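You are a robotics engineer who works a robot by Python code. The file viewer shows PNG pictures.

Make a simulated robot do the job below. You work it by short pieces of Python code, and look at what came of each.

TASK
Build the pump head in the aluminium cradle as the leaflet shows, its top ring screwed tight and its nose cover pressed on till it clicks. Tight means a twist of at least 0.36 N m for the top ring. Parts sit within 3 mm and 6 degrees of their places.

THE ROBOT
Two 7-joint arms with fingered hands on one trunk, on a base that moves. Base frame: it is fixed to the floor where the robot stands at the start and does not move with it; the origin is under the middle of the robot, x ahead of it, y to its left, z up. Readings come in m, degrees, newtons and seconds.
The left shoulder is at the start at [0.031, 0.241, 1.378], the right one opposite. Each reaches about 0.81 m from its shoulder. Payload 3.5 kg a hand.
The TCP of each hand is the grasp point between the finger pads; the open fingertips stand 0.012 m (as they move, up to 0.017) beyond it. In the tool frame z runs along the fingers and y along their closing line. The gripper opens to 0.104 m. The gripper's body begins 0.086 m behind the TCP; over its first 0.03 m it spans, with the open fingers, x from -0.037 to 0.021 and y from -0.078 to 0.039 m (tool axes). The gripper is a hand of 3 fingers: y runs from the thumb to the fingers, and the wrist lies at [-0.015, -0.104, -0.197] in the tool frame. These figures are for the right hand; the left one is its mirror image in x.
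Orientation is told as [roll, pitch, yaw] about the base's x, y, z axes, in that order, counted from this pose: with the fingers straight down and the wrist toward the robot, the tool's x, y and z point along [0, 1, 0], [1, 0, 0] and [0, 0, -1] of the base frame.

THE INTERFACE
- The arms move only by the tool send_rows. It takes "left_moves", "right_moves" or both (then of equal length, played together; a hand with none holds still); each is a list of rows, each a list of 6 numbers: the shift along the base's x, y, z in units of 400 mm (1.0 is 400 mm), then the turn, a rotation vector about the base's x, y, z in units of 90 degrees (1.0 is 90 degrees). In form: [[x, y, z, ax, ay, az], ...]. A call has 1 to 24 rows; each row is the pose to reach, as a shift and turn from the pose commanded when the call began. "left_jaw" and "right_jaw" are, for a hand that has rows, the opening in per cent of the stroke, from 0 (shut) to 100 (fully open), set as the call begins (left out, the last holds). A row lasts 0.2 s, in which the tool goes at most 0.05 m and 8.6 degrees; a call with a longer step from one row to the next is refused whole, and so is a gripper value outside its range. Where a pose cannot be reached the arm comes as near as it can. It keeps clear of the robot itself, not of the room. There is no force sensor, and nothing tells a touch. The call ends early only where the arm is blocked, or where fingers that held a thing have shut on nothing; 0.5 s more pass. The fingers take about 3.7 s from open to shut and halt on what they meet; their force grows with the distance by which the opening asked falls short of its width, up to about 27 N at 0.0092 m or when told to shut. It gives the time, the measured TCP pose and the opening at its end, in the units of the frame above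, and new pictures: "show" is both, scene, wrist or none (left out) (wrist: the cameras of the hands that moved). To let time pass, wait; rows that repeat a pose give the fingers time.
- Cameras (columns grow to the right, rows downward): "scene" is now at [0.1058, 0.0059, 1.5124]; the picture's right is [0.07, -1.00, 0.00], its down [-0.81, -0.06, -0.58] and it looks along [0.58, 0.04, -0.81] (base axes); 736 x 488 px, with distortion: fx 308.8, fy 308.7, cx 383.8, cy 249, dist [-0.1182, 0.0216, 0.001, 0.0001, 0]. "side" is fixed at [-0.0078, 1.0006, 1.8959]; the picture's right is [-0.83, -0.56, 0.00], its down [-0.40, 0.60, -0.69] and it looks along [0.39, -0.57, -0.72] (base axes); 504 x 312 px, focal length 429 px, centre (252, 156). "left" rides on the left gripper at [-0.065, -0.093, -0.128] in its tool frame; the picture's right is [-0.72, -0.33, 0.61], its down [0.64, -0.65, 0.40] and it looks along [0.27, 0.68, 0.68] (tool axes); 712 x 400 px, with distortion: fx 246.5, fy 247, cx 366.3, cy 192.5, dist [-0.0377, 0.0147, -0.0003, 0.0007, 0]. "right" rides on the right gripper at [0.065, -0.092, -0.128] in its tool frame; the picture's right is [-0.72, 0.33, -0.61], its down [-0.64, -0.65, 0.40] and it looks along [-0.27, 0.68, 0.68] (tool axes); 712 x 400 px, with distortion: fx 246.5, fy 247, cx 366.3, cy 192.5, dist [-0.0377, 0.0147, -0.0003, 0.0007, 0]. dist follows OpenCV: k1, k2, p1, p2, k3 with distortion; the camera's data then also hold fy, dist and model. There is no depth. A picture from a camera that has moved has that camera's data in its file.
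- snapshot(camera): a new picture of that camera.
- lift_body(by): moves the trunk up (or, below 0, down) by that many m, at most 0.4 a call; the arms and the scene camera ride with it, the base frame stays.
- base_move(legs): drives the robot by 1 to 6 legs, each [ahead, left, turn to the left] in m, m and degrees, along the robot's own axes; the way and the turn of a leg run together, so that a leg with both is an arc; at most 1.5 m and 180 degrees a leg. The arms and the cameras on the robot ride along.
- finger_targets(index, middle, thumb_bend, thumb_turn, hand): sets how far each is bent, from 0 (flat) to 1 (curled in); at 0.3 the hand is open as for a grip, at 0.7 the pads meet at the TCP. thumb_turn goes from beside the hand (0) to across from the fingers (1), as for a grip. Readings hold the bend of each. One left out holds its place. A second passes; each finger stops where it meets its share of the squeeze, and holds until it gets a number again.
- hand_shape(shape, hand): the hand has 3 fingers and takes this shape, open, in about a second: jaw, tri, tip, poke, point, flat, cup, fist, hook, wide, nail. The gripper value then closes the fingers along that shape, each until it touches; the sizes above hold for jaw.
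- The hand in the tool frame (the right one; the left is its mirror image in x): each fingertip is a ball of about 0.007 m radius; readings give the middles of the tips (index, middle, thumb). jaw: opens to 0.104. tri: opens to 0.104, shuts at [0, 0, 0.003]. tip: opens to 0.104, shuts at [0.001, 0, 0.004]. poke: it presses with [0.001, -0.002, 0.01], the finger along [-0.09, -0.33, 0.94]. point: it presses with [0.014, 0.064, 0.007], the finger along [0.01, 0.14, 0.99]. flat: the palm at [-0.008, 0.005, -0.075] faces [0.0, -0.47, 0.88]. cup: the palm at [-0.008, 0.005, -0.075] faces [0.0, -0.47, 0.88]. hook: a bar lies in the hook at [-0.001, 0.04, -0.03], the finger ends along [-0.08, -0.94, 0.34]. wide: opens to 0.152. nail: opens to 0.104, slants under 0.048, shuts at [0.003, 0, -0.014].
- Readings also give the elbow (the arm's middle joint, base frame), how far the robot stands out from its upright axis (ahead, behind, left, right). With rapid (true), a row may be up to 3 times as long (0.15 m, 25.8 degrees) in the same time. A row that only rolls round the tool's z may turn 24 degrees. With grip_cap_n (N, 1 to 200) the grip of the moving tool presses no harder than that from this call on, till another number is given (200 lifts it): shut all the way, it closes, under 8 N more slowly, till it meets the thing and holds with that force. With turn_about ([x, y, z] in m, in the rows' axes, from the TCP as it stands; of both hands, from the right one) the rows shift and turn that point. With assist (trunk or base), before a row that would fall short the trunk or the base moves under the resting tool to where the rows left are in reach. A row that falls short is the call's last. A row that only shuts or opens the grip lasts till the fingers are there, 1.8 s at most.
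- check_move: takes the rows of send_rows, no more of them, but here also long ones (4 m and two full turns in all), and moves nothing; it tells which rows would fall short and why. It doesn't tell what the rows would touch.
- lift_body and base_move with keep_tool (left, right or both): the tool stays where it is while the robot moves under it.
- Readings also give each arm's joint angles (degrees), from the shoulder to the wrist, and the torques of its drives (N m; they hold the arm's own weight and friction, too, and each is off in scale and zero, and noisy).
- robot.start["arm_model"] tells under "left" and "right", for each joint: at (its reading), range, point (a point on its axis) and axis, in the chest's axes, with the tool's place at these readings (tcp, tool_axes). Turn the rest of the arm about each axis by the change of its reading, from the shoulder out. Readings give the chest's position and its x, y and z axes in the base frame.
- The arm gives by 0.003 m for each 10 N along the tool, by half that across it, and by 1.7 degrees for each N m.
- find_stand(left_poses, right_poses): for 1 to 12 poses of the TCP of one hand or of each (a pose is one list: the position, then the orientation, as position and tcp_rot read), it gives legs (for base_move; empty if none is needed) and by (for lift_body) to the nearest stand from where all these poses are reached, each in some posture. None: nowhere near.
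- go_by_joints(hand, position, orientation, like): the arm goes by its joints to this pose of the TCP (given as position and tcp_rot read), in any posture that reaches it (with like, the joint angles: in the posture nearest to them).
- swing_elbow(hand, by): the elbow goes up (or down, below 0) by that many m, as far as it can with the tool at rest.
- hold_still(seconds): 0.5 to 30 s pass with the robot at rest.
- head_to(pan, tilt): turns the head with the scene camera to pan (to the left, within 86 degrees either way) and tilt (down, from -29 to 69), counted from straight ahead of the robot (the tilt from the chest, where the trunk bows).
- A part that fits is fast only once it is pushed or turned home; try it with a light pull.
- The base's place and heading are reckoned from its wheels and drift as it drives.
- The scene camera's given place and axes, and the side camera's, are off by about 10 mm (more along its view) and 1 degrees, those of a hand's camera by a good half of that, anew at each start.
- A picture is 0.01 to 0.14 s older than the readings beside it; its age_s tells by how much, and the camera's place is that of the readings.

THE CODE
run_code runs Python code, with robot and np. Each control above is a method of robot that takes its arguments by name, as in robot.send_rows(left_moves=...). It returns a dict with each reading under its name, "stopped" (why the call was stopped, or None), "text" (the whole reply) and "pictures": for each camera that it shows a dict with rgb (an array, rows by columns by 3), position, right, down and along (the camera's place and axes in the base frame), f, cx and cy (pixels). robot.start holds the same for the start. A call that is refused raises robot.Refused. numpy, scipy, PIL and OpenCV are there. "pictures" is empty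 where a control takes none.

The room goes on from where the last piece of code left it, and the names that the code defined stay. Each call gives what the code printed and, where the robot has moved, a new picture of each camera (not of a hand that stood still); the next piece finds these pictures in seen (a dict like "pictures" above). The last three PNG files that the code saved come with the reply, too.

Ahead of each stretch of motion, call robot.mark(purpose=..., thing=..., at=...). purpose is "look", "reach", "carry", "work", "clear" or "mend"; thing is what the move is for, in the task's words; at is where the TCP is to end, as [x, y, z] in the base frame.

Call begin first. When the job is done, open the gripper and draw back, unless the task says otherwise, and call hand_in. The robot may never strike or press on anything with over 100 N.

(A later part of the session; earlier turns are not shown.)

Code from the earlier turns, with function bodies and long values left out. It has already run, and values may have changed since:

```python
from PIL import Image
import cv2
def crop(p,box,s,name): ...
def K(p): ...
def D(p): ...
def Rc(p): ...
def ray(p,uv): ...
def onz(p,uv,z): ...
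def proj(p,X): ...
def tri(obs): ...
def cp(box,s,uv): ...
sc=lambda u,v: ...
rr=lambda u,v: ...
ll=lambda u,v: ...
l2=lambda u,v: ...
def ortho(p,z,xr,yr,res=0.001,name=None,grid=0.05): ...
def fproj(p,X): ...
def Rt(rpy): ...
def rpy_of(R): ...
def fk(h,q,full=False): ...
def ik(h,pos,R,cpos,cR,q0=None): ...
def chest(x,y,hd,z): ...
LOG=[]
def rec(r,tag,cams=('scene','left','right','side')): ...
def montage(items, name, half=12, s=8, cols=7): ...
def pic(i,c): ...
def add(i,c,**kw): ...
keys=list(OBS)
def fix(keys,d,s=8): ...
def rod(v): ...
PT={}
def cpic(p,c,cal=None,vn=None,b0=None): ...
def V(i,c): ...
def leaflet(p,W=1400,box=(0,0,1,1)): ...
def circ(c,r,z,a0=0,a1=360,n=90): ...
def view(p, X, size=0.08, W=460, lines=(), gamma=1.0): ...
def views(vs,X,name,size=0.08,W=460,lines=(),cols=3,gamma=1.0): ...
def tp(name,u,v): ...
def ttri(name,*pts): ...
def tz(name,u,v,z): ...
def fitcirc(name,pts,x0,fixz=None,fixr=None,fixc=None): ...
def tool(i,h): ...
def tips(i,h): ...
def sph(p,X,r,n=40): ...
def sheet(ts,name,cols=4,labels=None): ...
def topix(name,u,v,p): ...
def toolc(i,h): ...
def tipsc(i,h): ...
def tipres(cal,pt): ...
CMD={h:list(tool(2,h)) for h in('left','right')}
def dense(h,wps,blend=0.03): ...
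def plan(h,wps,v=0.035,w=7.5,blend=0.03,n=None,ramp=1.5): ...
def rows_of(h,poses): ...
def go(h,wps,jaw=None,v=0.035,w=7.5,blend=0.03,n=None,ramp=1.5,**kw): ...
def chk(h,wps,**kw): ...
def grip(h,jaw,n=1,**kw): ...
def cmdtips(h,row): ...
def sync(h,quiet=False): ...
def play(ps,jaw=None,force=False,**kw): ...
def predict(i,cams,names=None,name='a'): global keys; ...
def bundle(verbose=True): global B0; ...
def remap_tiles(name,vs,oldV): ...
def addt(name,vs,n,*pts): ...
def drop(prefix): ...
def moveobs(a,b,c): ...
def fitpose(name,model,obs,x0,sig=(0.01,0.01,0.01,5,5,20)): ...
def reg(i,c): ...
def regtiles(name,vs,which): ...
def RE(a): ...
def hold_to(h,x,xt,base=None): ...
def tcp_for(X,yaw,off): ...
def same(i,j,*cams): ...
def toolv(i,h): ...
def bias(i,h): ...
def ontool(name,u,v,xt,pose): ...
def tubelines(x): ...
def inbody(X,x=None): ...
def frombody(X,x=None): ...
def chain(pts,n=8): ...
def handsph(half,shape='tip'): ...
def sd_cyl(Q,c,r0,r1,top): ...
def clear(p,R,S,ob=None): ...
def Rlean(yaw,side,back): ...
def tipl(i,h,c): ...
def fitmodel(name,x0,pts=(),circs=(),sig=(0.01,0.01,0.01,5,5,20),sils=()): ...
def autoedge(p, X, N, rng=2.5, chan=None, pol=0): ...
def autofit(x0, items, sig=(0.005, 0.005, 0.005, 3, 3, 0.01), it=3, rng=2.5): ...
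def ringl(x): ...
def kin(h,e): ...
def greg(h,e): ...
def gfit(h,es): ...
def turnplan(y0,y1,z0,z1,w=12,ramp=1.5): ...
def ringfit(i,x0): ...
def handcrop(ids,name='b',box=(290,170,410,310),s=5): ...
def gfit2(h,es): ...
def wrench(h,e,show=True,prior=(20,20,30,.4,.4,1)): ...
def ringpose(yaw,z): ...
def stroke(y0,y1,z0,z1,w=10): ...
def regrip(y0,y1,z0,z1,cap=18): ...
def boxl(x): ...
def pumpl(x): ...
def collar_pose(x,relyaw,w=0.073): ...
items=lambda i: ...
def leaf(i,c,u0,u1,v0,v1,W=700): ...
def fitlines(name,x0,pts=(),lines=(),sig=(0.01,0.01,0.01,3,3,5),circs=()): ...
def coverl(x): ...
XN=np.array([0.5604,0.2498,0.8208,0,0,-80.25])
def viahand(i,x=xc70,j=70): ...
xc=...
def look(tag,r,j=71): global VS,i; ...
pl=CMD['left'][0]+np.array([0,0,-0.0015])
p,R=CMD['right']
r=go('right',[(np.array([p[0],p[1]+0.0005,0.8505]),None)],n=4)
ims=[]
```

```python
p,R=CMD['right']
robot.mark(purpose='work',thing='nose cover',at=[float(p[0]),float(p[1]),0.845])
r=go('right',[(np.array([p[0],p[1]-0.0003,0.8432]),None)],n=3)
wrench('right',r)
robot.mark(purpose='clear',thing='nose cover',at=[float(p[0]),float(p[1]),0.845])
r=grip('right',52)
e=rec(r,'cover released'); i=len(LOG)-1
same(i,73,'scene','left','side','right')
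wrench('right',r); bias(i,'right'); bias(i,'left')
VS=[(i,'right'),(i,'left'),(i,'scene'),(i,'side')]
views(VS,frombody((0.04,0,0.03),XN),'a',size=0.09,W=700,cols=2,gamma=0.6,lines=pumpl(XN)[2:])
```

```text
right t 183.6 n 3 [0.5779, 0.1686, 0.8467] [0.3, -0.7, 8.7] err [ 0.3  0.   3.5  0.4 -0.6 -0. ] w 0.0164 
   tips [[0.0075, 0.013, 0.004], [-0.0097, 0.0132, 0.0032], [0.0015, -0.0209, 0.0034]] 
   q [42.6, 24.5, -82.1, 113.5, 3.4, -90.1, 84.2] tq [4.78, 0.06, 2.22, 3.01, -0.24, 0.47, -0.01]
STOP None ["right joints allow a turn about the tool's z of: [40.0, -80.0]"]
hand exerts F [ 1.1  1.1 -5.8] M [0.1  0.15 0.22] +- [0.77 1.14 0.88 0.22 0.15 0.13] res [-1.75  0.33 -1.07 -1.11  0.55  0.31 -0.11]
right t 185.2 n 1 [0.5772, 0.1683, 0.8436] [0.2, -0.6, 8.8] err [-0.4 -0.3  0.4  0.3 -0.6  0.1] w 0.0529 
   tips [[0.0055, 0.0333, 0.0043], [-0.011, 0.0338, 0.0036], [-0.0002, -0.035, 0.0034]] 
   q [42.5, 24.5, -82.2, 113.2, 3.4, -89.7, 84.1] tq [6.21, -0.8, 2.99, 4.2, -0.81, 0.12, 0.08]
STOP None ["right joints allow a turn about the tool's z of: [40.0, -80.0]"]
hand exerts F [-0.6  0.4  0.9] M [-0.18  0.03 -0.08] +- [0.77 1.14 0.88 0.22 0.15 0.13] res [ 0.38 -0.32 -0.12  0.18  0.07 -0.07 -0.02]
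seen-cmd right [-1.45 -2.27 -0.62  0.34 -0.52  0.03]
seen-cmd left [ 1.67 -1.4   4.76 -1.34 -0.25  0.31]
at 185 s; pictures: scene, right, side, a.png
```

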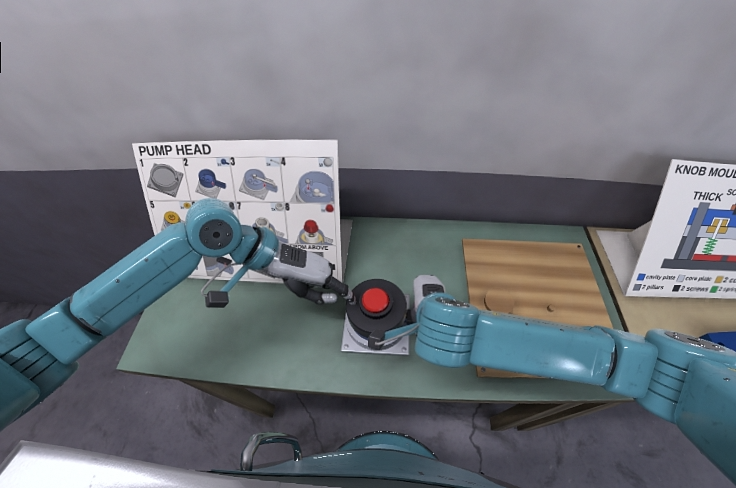

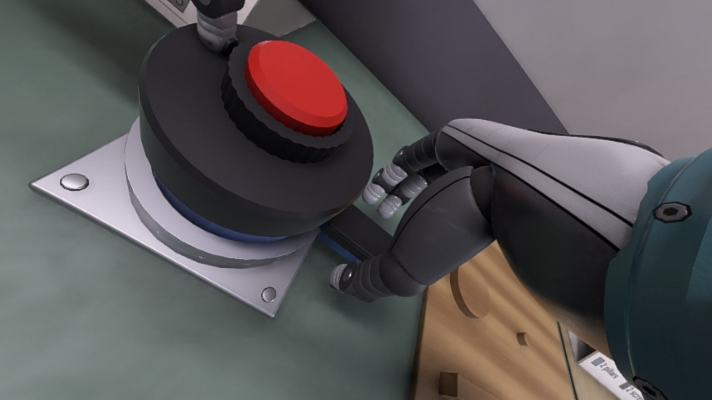

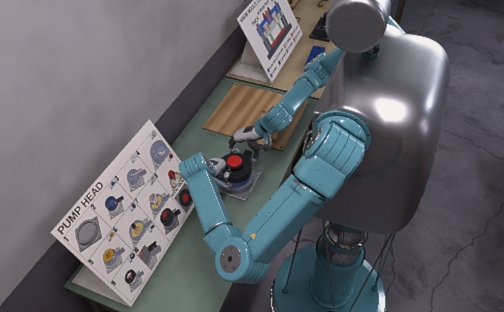

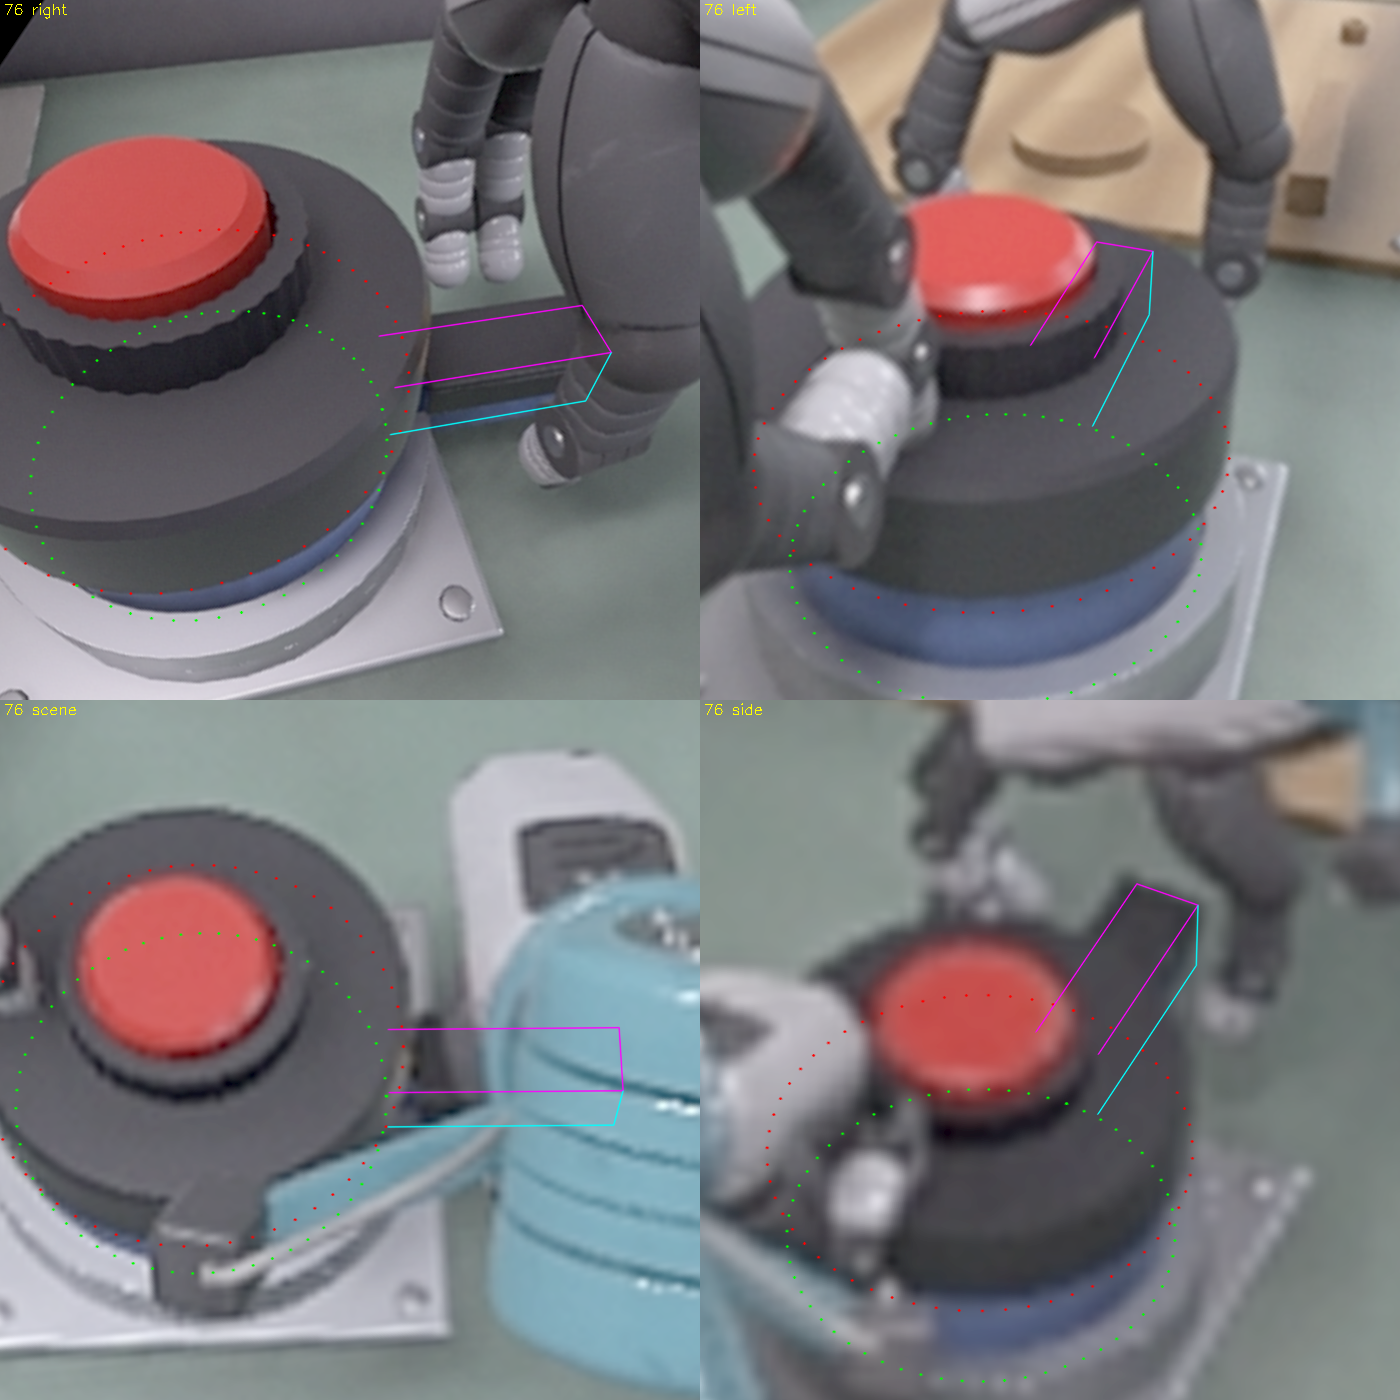

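```python
p,R=CMD['right']; pl,Rl=CMD['left']
endr=np.array([0.60,0.06,0.94]); endl=np.array([0.51,0.48,0.96])
wr=[(p+[0.001,-0.008,0.05],12),(endr,55)]
PR=plan('right',wr,v=0.03,blend=0.025); n=len(PR)
PL=plan('left',[(pl+[0,0.002,0.05],-70),(endl,-60)],n=n,blend=0.025)
robot.mark(purpose='clear',thing='pump head',at=[float(v) for v in endr])
r=play({'right':PR,'left':PL},{'right':100})
r=robot.hand_shape(shape='jaw',hand='left'); cur=r
print(r['left_grip_width'],r['right_grip_width'])
e=rec(r,'clear'); i=len(LOG)-1
same(i,70,'scene','left','side','right')
VS=[(i,'right'),(i,'left'),(i,'scene'),(i,'side')]
views(VS,frombody((0.03,0,0.03),XN),'a',size=0.1,W=700,cols=2,gamma=0.6)
predict(-1,['right','left','scene'],['cFL','cNL','cNR','cFR','lBR','lBL'],name='b')
```

```text
right t 187.7 n 9 [0.6004, 0.059, 0.9399] [0.1, -0.7, 55.0] err [ 0.4 -1.  -0.1  0.6 -0.3  0. ] w 0.0991 
   tips [[0.0062, 0.0579, 0.0026], [-0.0103, 0.0593, 0.0033], [0.0001, -0.0598, 0.0016]] 
   q [61.1, 61.8, -81.0, 129.1, 46.7, -49.7, 30.2] tq [5.47, 3.67, 4.08, 2.76, -0.37, 0.55, 0.1]
left t 187.7 n 9 [0.5105, 0.4794, 0.9599] [0.1, -0.4, -59.6] err [ 0.5 -0.6 -0.1 -0.3 -0.3  0.4] w 0.0001 
   tips [[-0.0137, 0.0628, -0.0004], [0.0099, -0.0064, -0.0574], [-0.0178, 0.0308, -0.0264]] 
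   q [21.5, 67.5, -26.5, 118.3, 89.5, -62.5, -38.8] tq [7.92, 8.02, 5.92, 1.51, 0.48, 0.39, 0.09]
STOP None ["left joints allow a turn about the tool's z of: [170.0, -110.0]", "right joints allow a turn about the tool's z of: [120.0, -210.0]"]
0.0939 0.0991
at 189 s; pictures: scene, right, left, side, a.png, b.png
```

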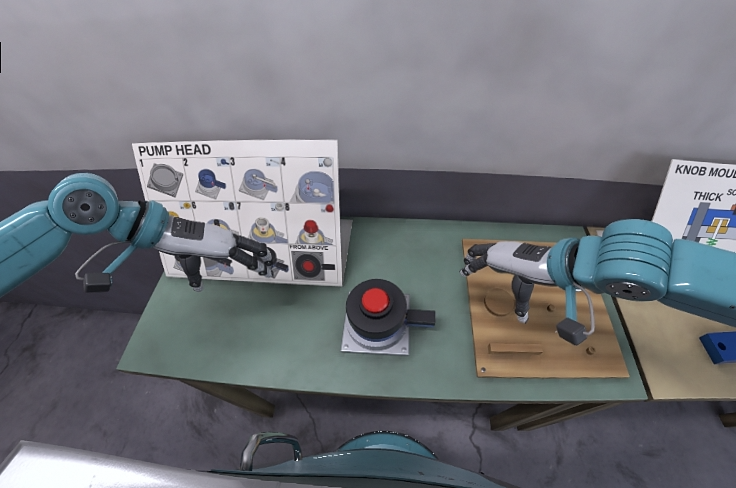

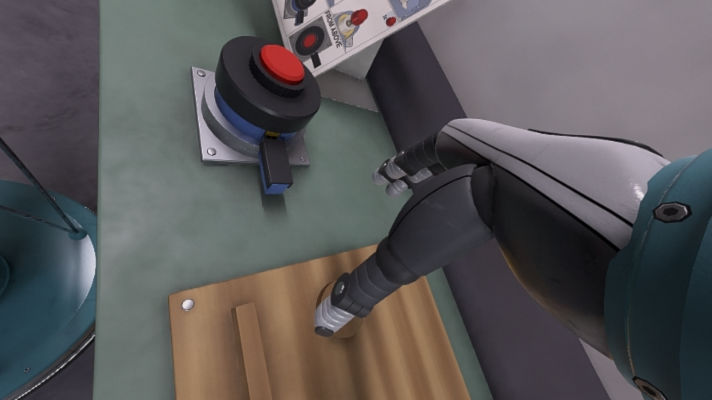

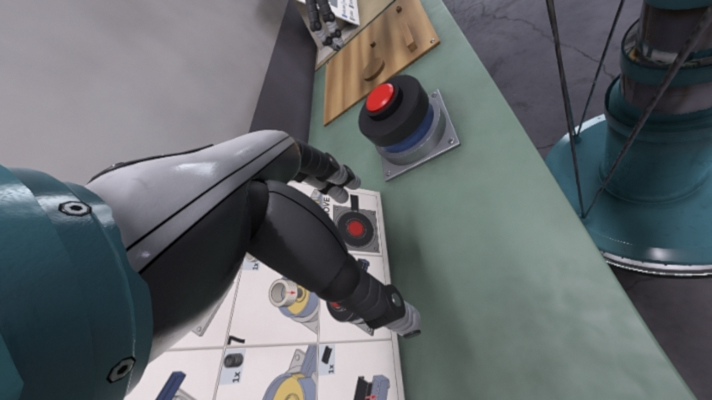

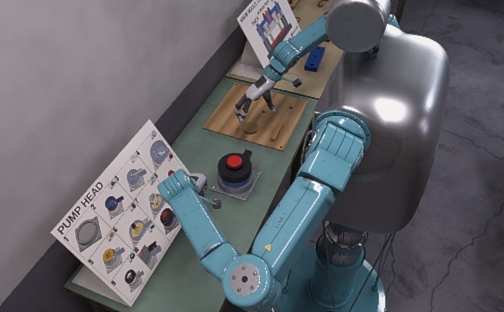

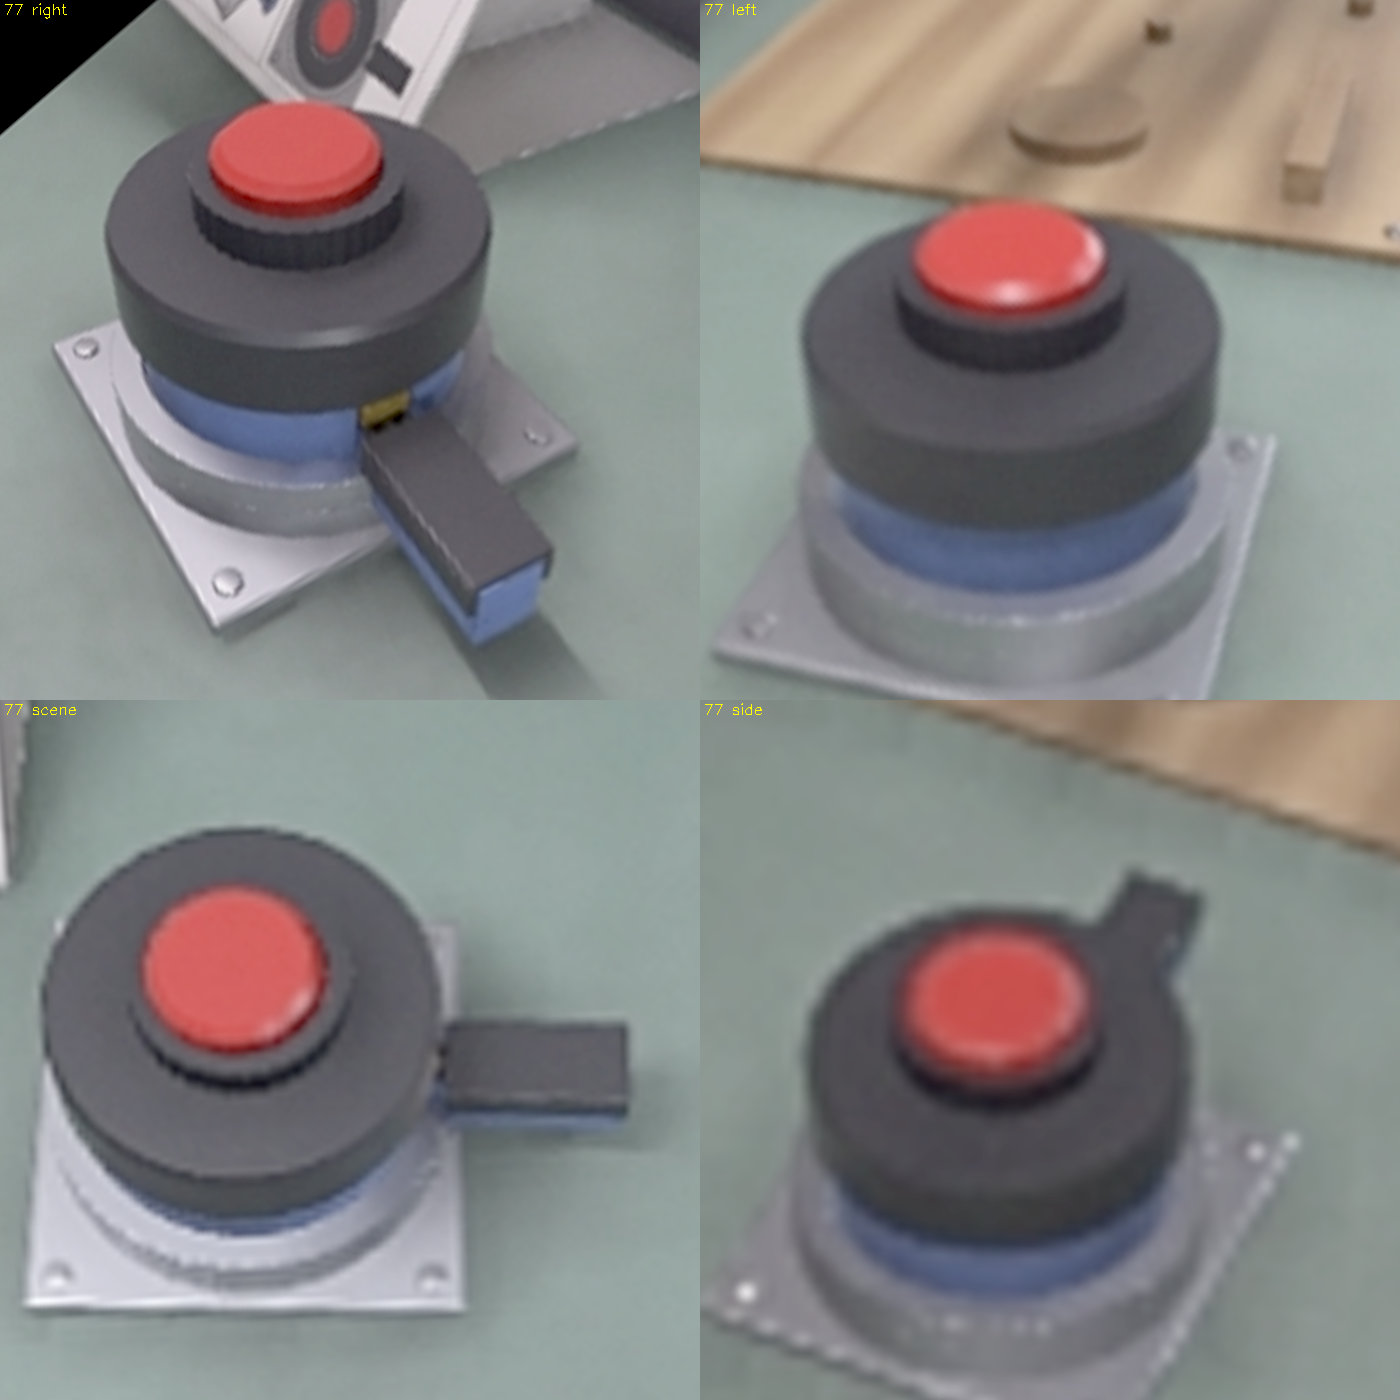

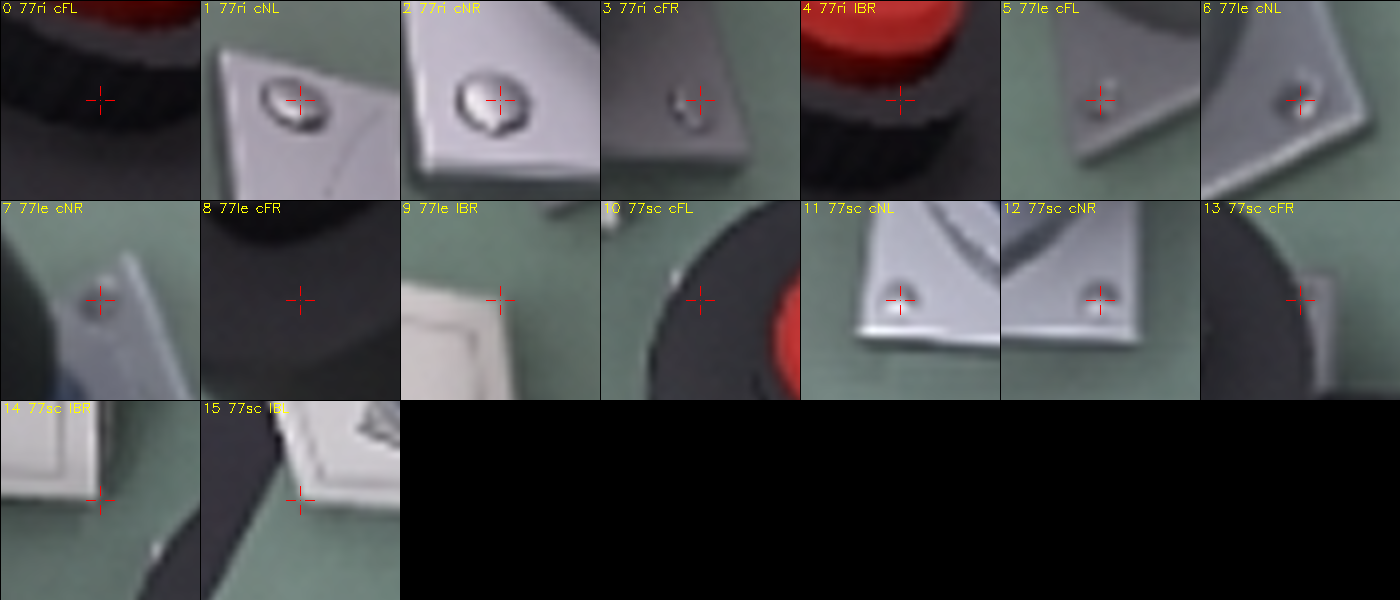

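```python
fix(keys,{0:None,1:(-4,3),2:(-6,2),3:(-6,4),4:None,5:(0,0),6:(-1,-1),7:(0,0),8:None,9:(0,0),10:None,13:None})
regtiles('a',VS,[(77,'right'),(77,'left'),(77,'scene')])
print('ring shoulder',fitcirc('a',[(105,232),(493,228),(310,345),(801,335),(1223,335),(41,1005),(441,1005),(240,1178)],[0.56,0.25,0.88,0.0535]))
print('ring bottom',fitcirc('a',[(300,412),(190,383),(430,376),(1010,530),(880,500),(1150,495),(245,1219),(130,1183),(360,1178)],[0.56,0.25,0.854,0.0535],fixr=0.0536))
print([(k,LOG[k]['tag']) for k in range(8,30)]); print(PT['ball'])
views([(77,'right'),(77,'scene')],frombody((0.08,0,0.02),XN),'c',size=0.045,W=700,cols=2,gamma=0.55)
```

```text
reg 77 right [-0.2 -0.1  0.1] [ 0.03 -0.01 -0.03] [-0.  -0.  -0.   0.1  0.1 -0.1]
reg 77 left [0.1 0.1 0. ] [-0.01 -0.03  0.  ] [-0.  -0.   0.1  0.1 -0.1 -0.  -0.  -0. ]
reg 77 scene [ 0.1 -0.   0. ] [ 0.01  0.01 -0.01] [ 0. -0.  0. -0.  0. -0. -0.  0.]
ring shoulder (array([0.5615, 0.2492, 0.8817, 0.0543]), array([ 0.3,  0.1,  0.6, -0.3,  0.5,  0.4, -0.2, -1.4]))
ring bottom (array([0.5612, 0.2499, 0.8553, 0.0536]), array([ 0. , -1.7,  0.7,  0.3, -0.3,  0.2,  1.1,  0.1,  0.3,  0. ]))
[(8, 'bodyover'), (9, 'bodyin'), (10, 'overtube'), (11, 'tubegrip'), (12, 'tubeover'), (13, 'tubehalf'), (14, 'tubein'), (15, 'tuberel'), (16, 'overball'), (17, 'ballgrip'), (18, 'ballover'), (19, 'balllow'), (20, 'ballrel'), (21, 'overdisc'), (22, 'discgrip'), (23, 'discover'), (24, 'discin'), (25, 'overspring'), (26, 'springgrip'), (27, 'springover'), (28, 'springin'), (29, 'overbellows')]
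[ 0.5991 -0.0338  0.8177]
at 189 s; pictures: c.png
```

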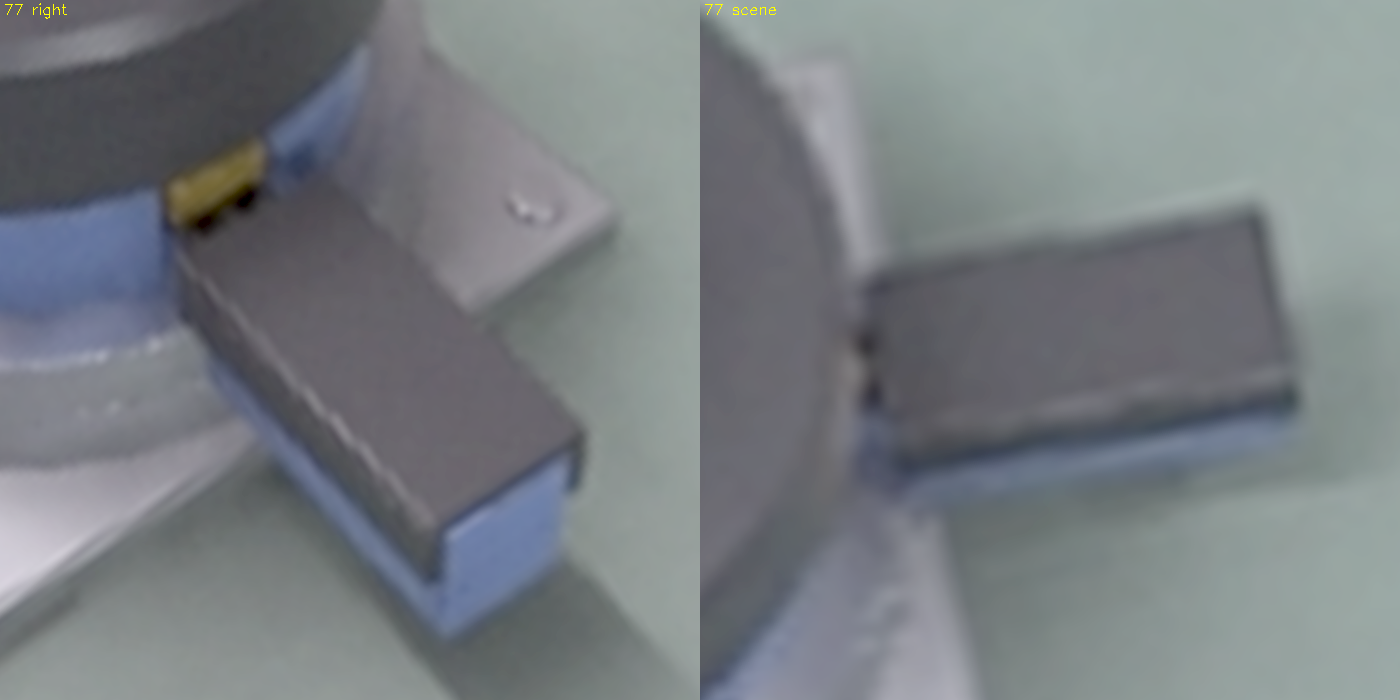

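```python
vs=[(18,'right'),(20,'right'),(20,'left'),(21,'left'),(21,'scene'),(15,'right')]
views(vs,frombody((-0.026,0,0.01)),'a',size=0.03,W=460,cols=3,gamma=0.8)
vs=[(24,'right'),(25,'left'),(25,'scene')]
views(vs,frombody((0,0,0.02)),'b',size=0.065,W=460,cols=3,gamma=0.8)
```

```text
at 189 s; pictures: a.png, b.png
```

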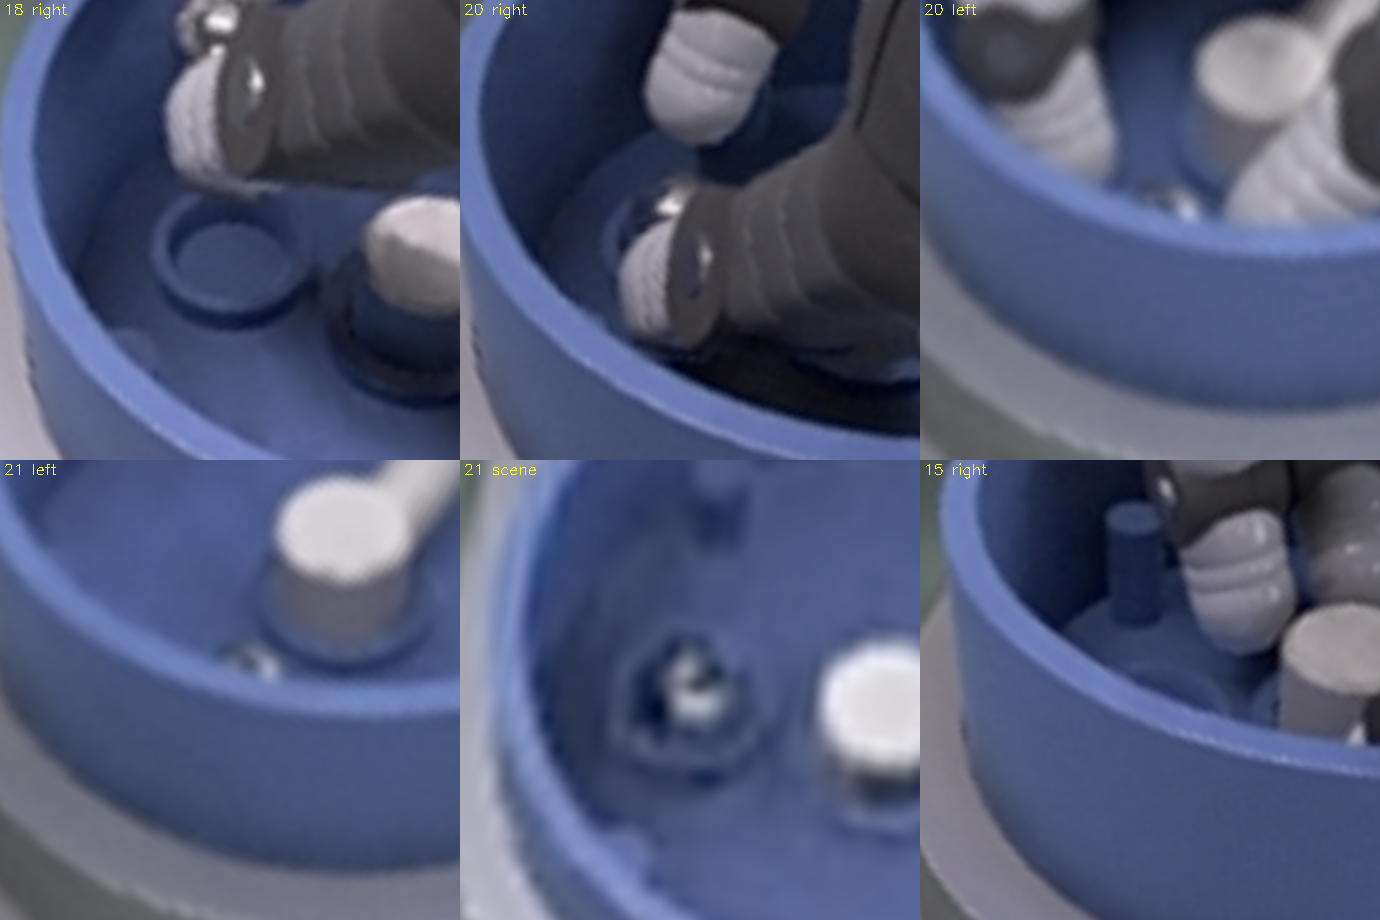

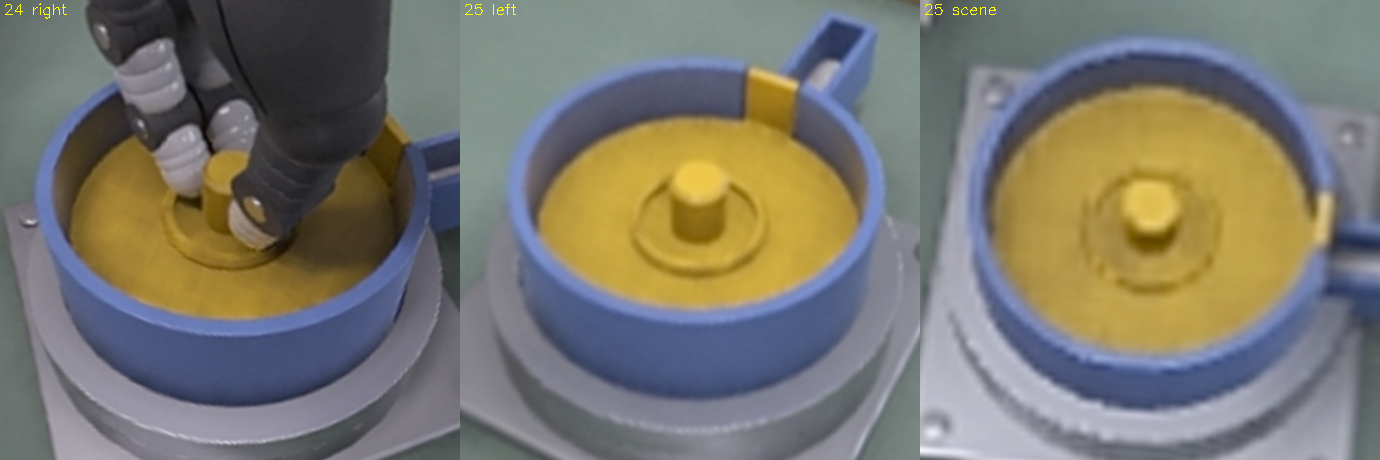

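Request:
hand_in()

```text
Handed in.
```

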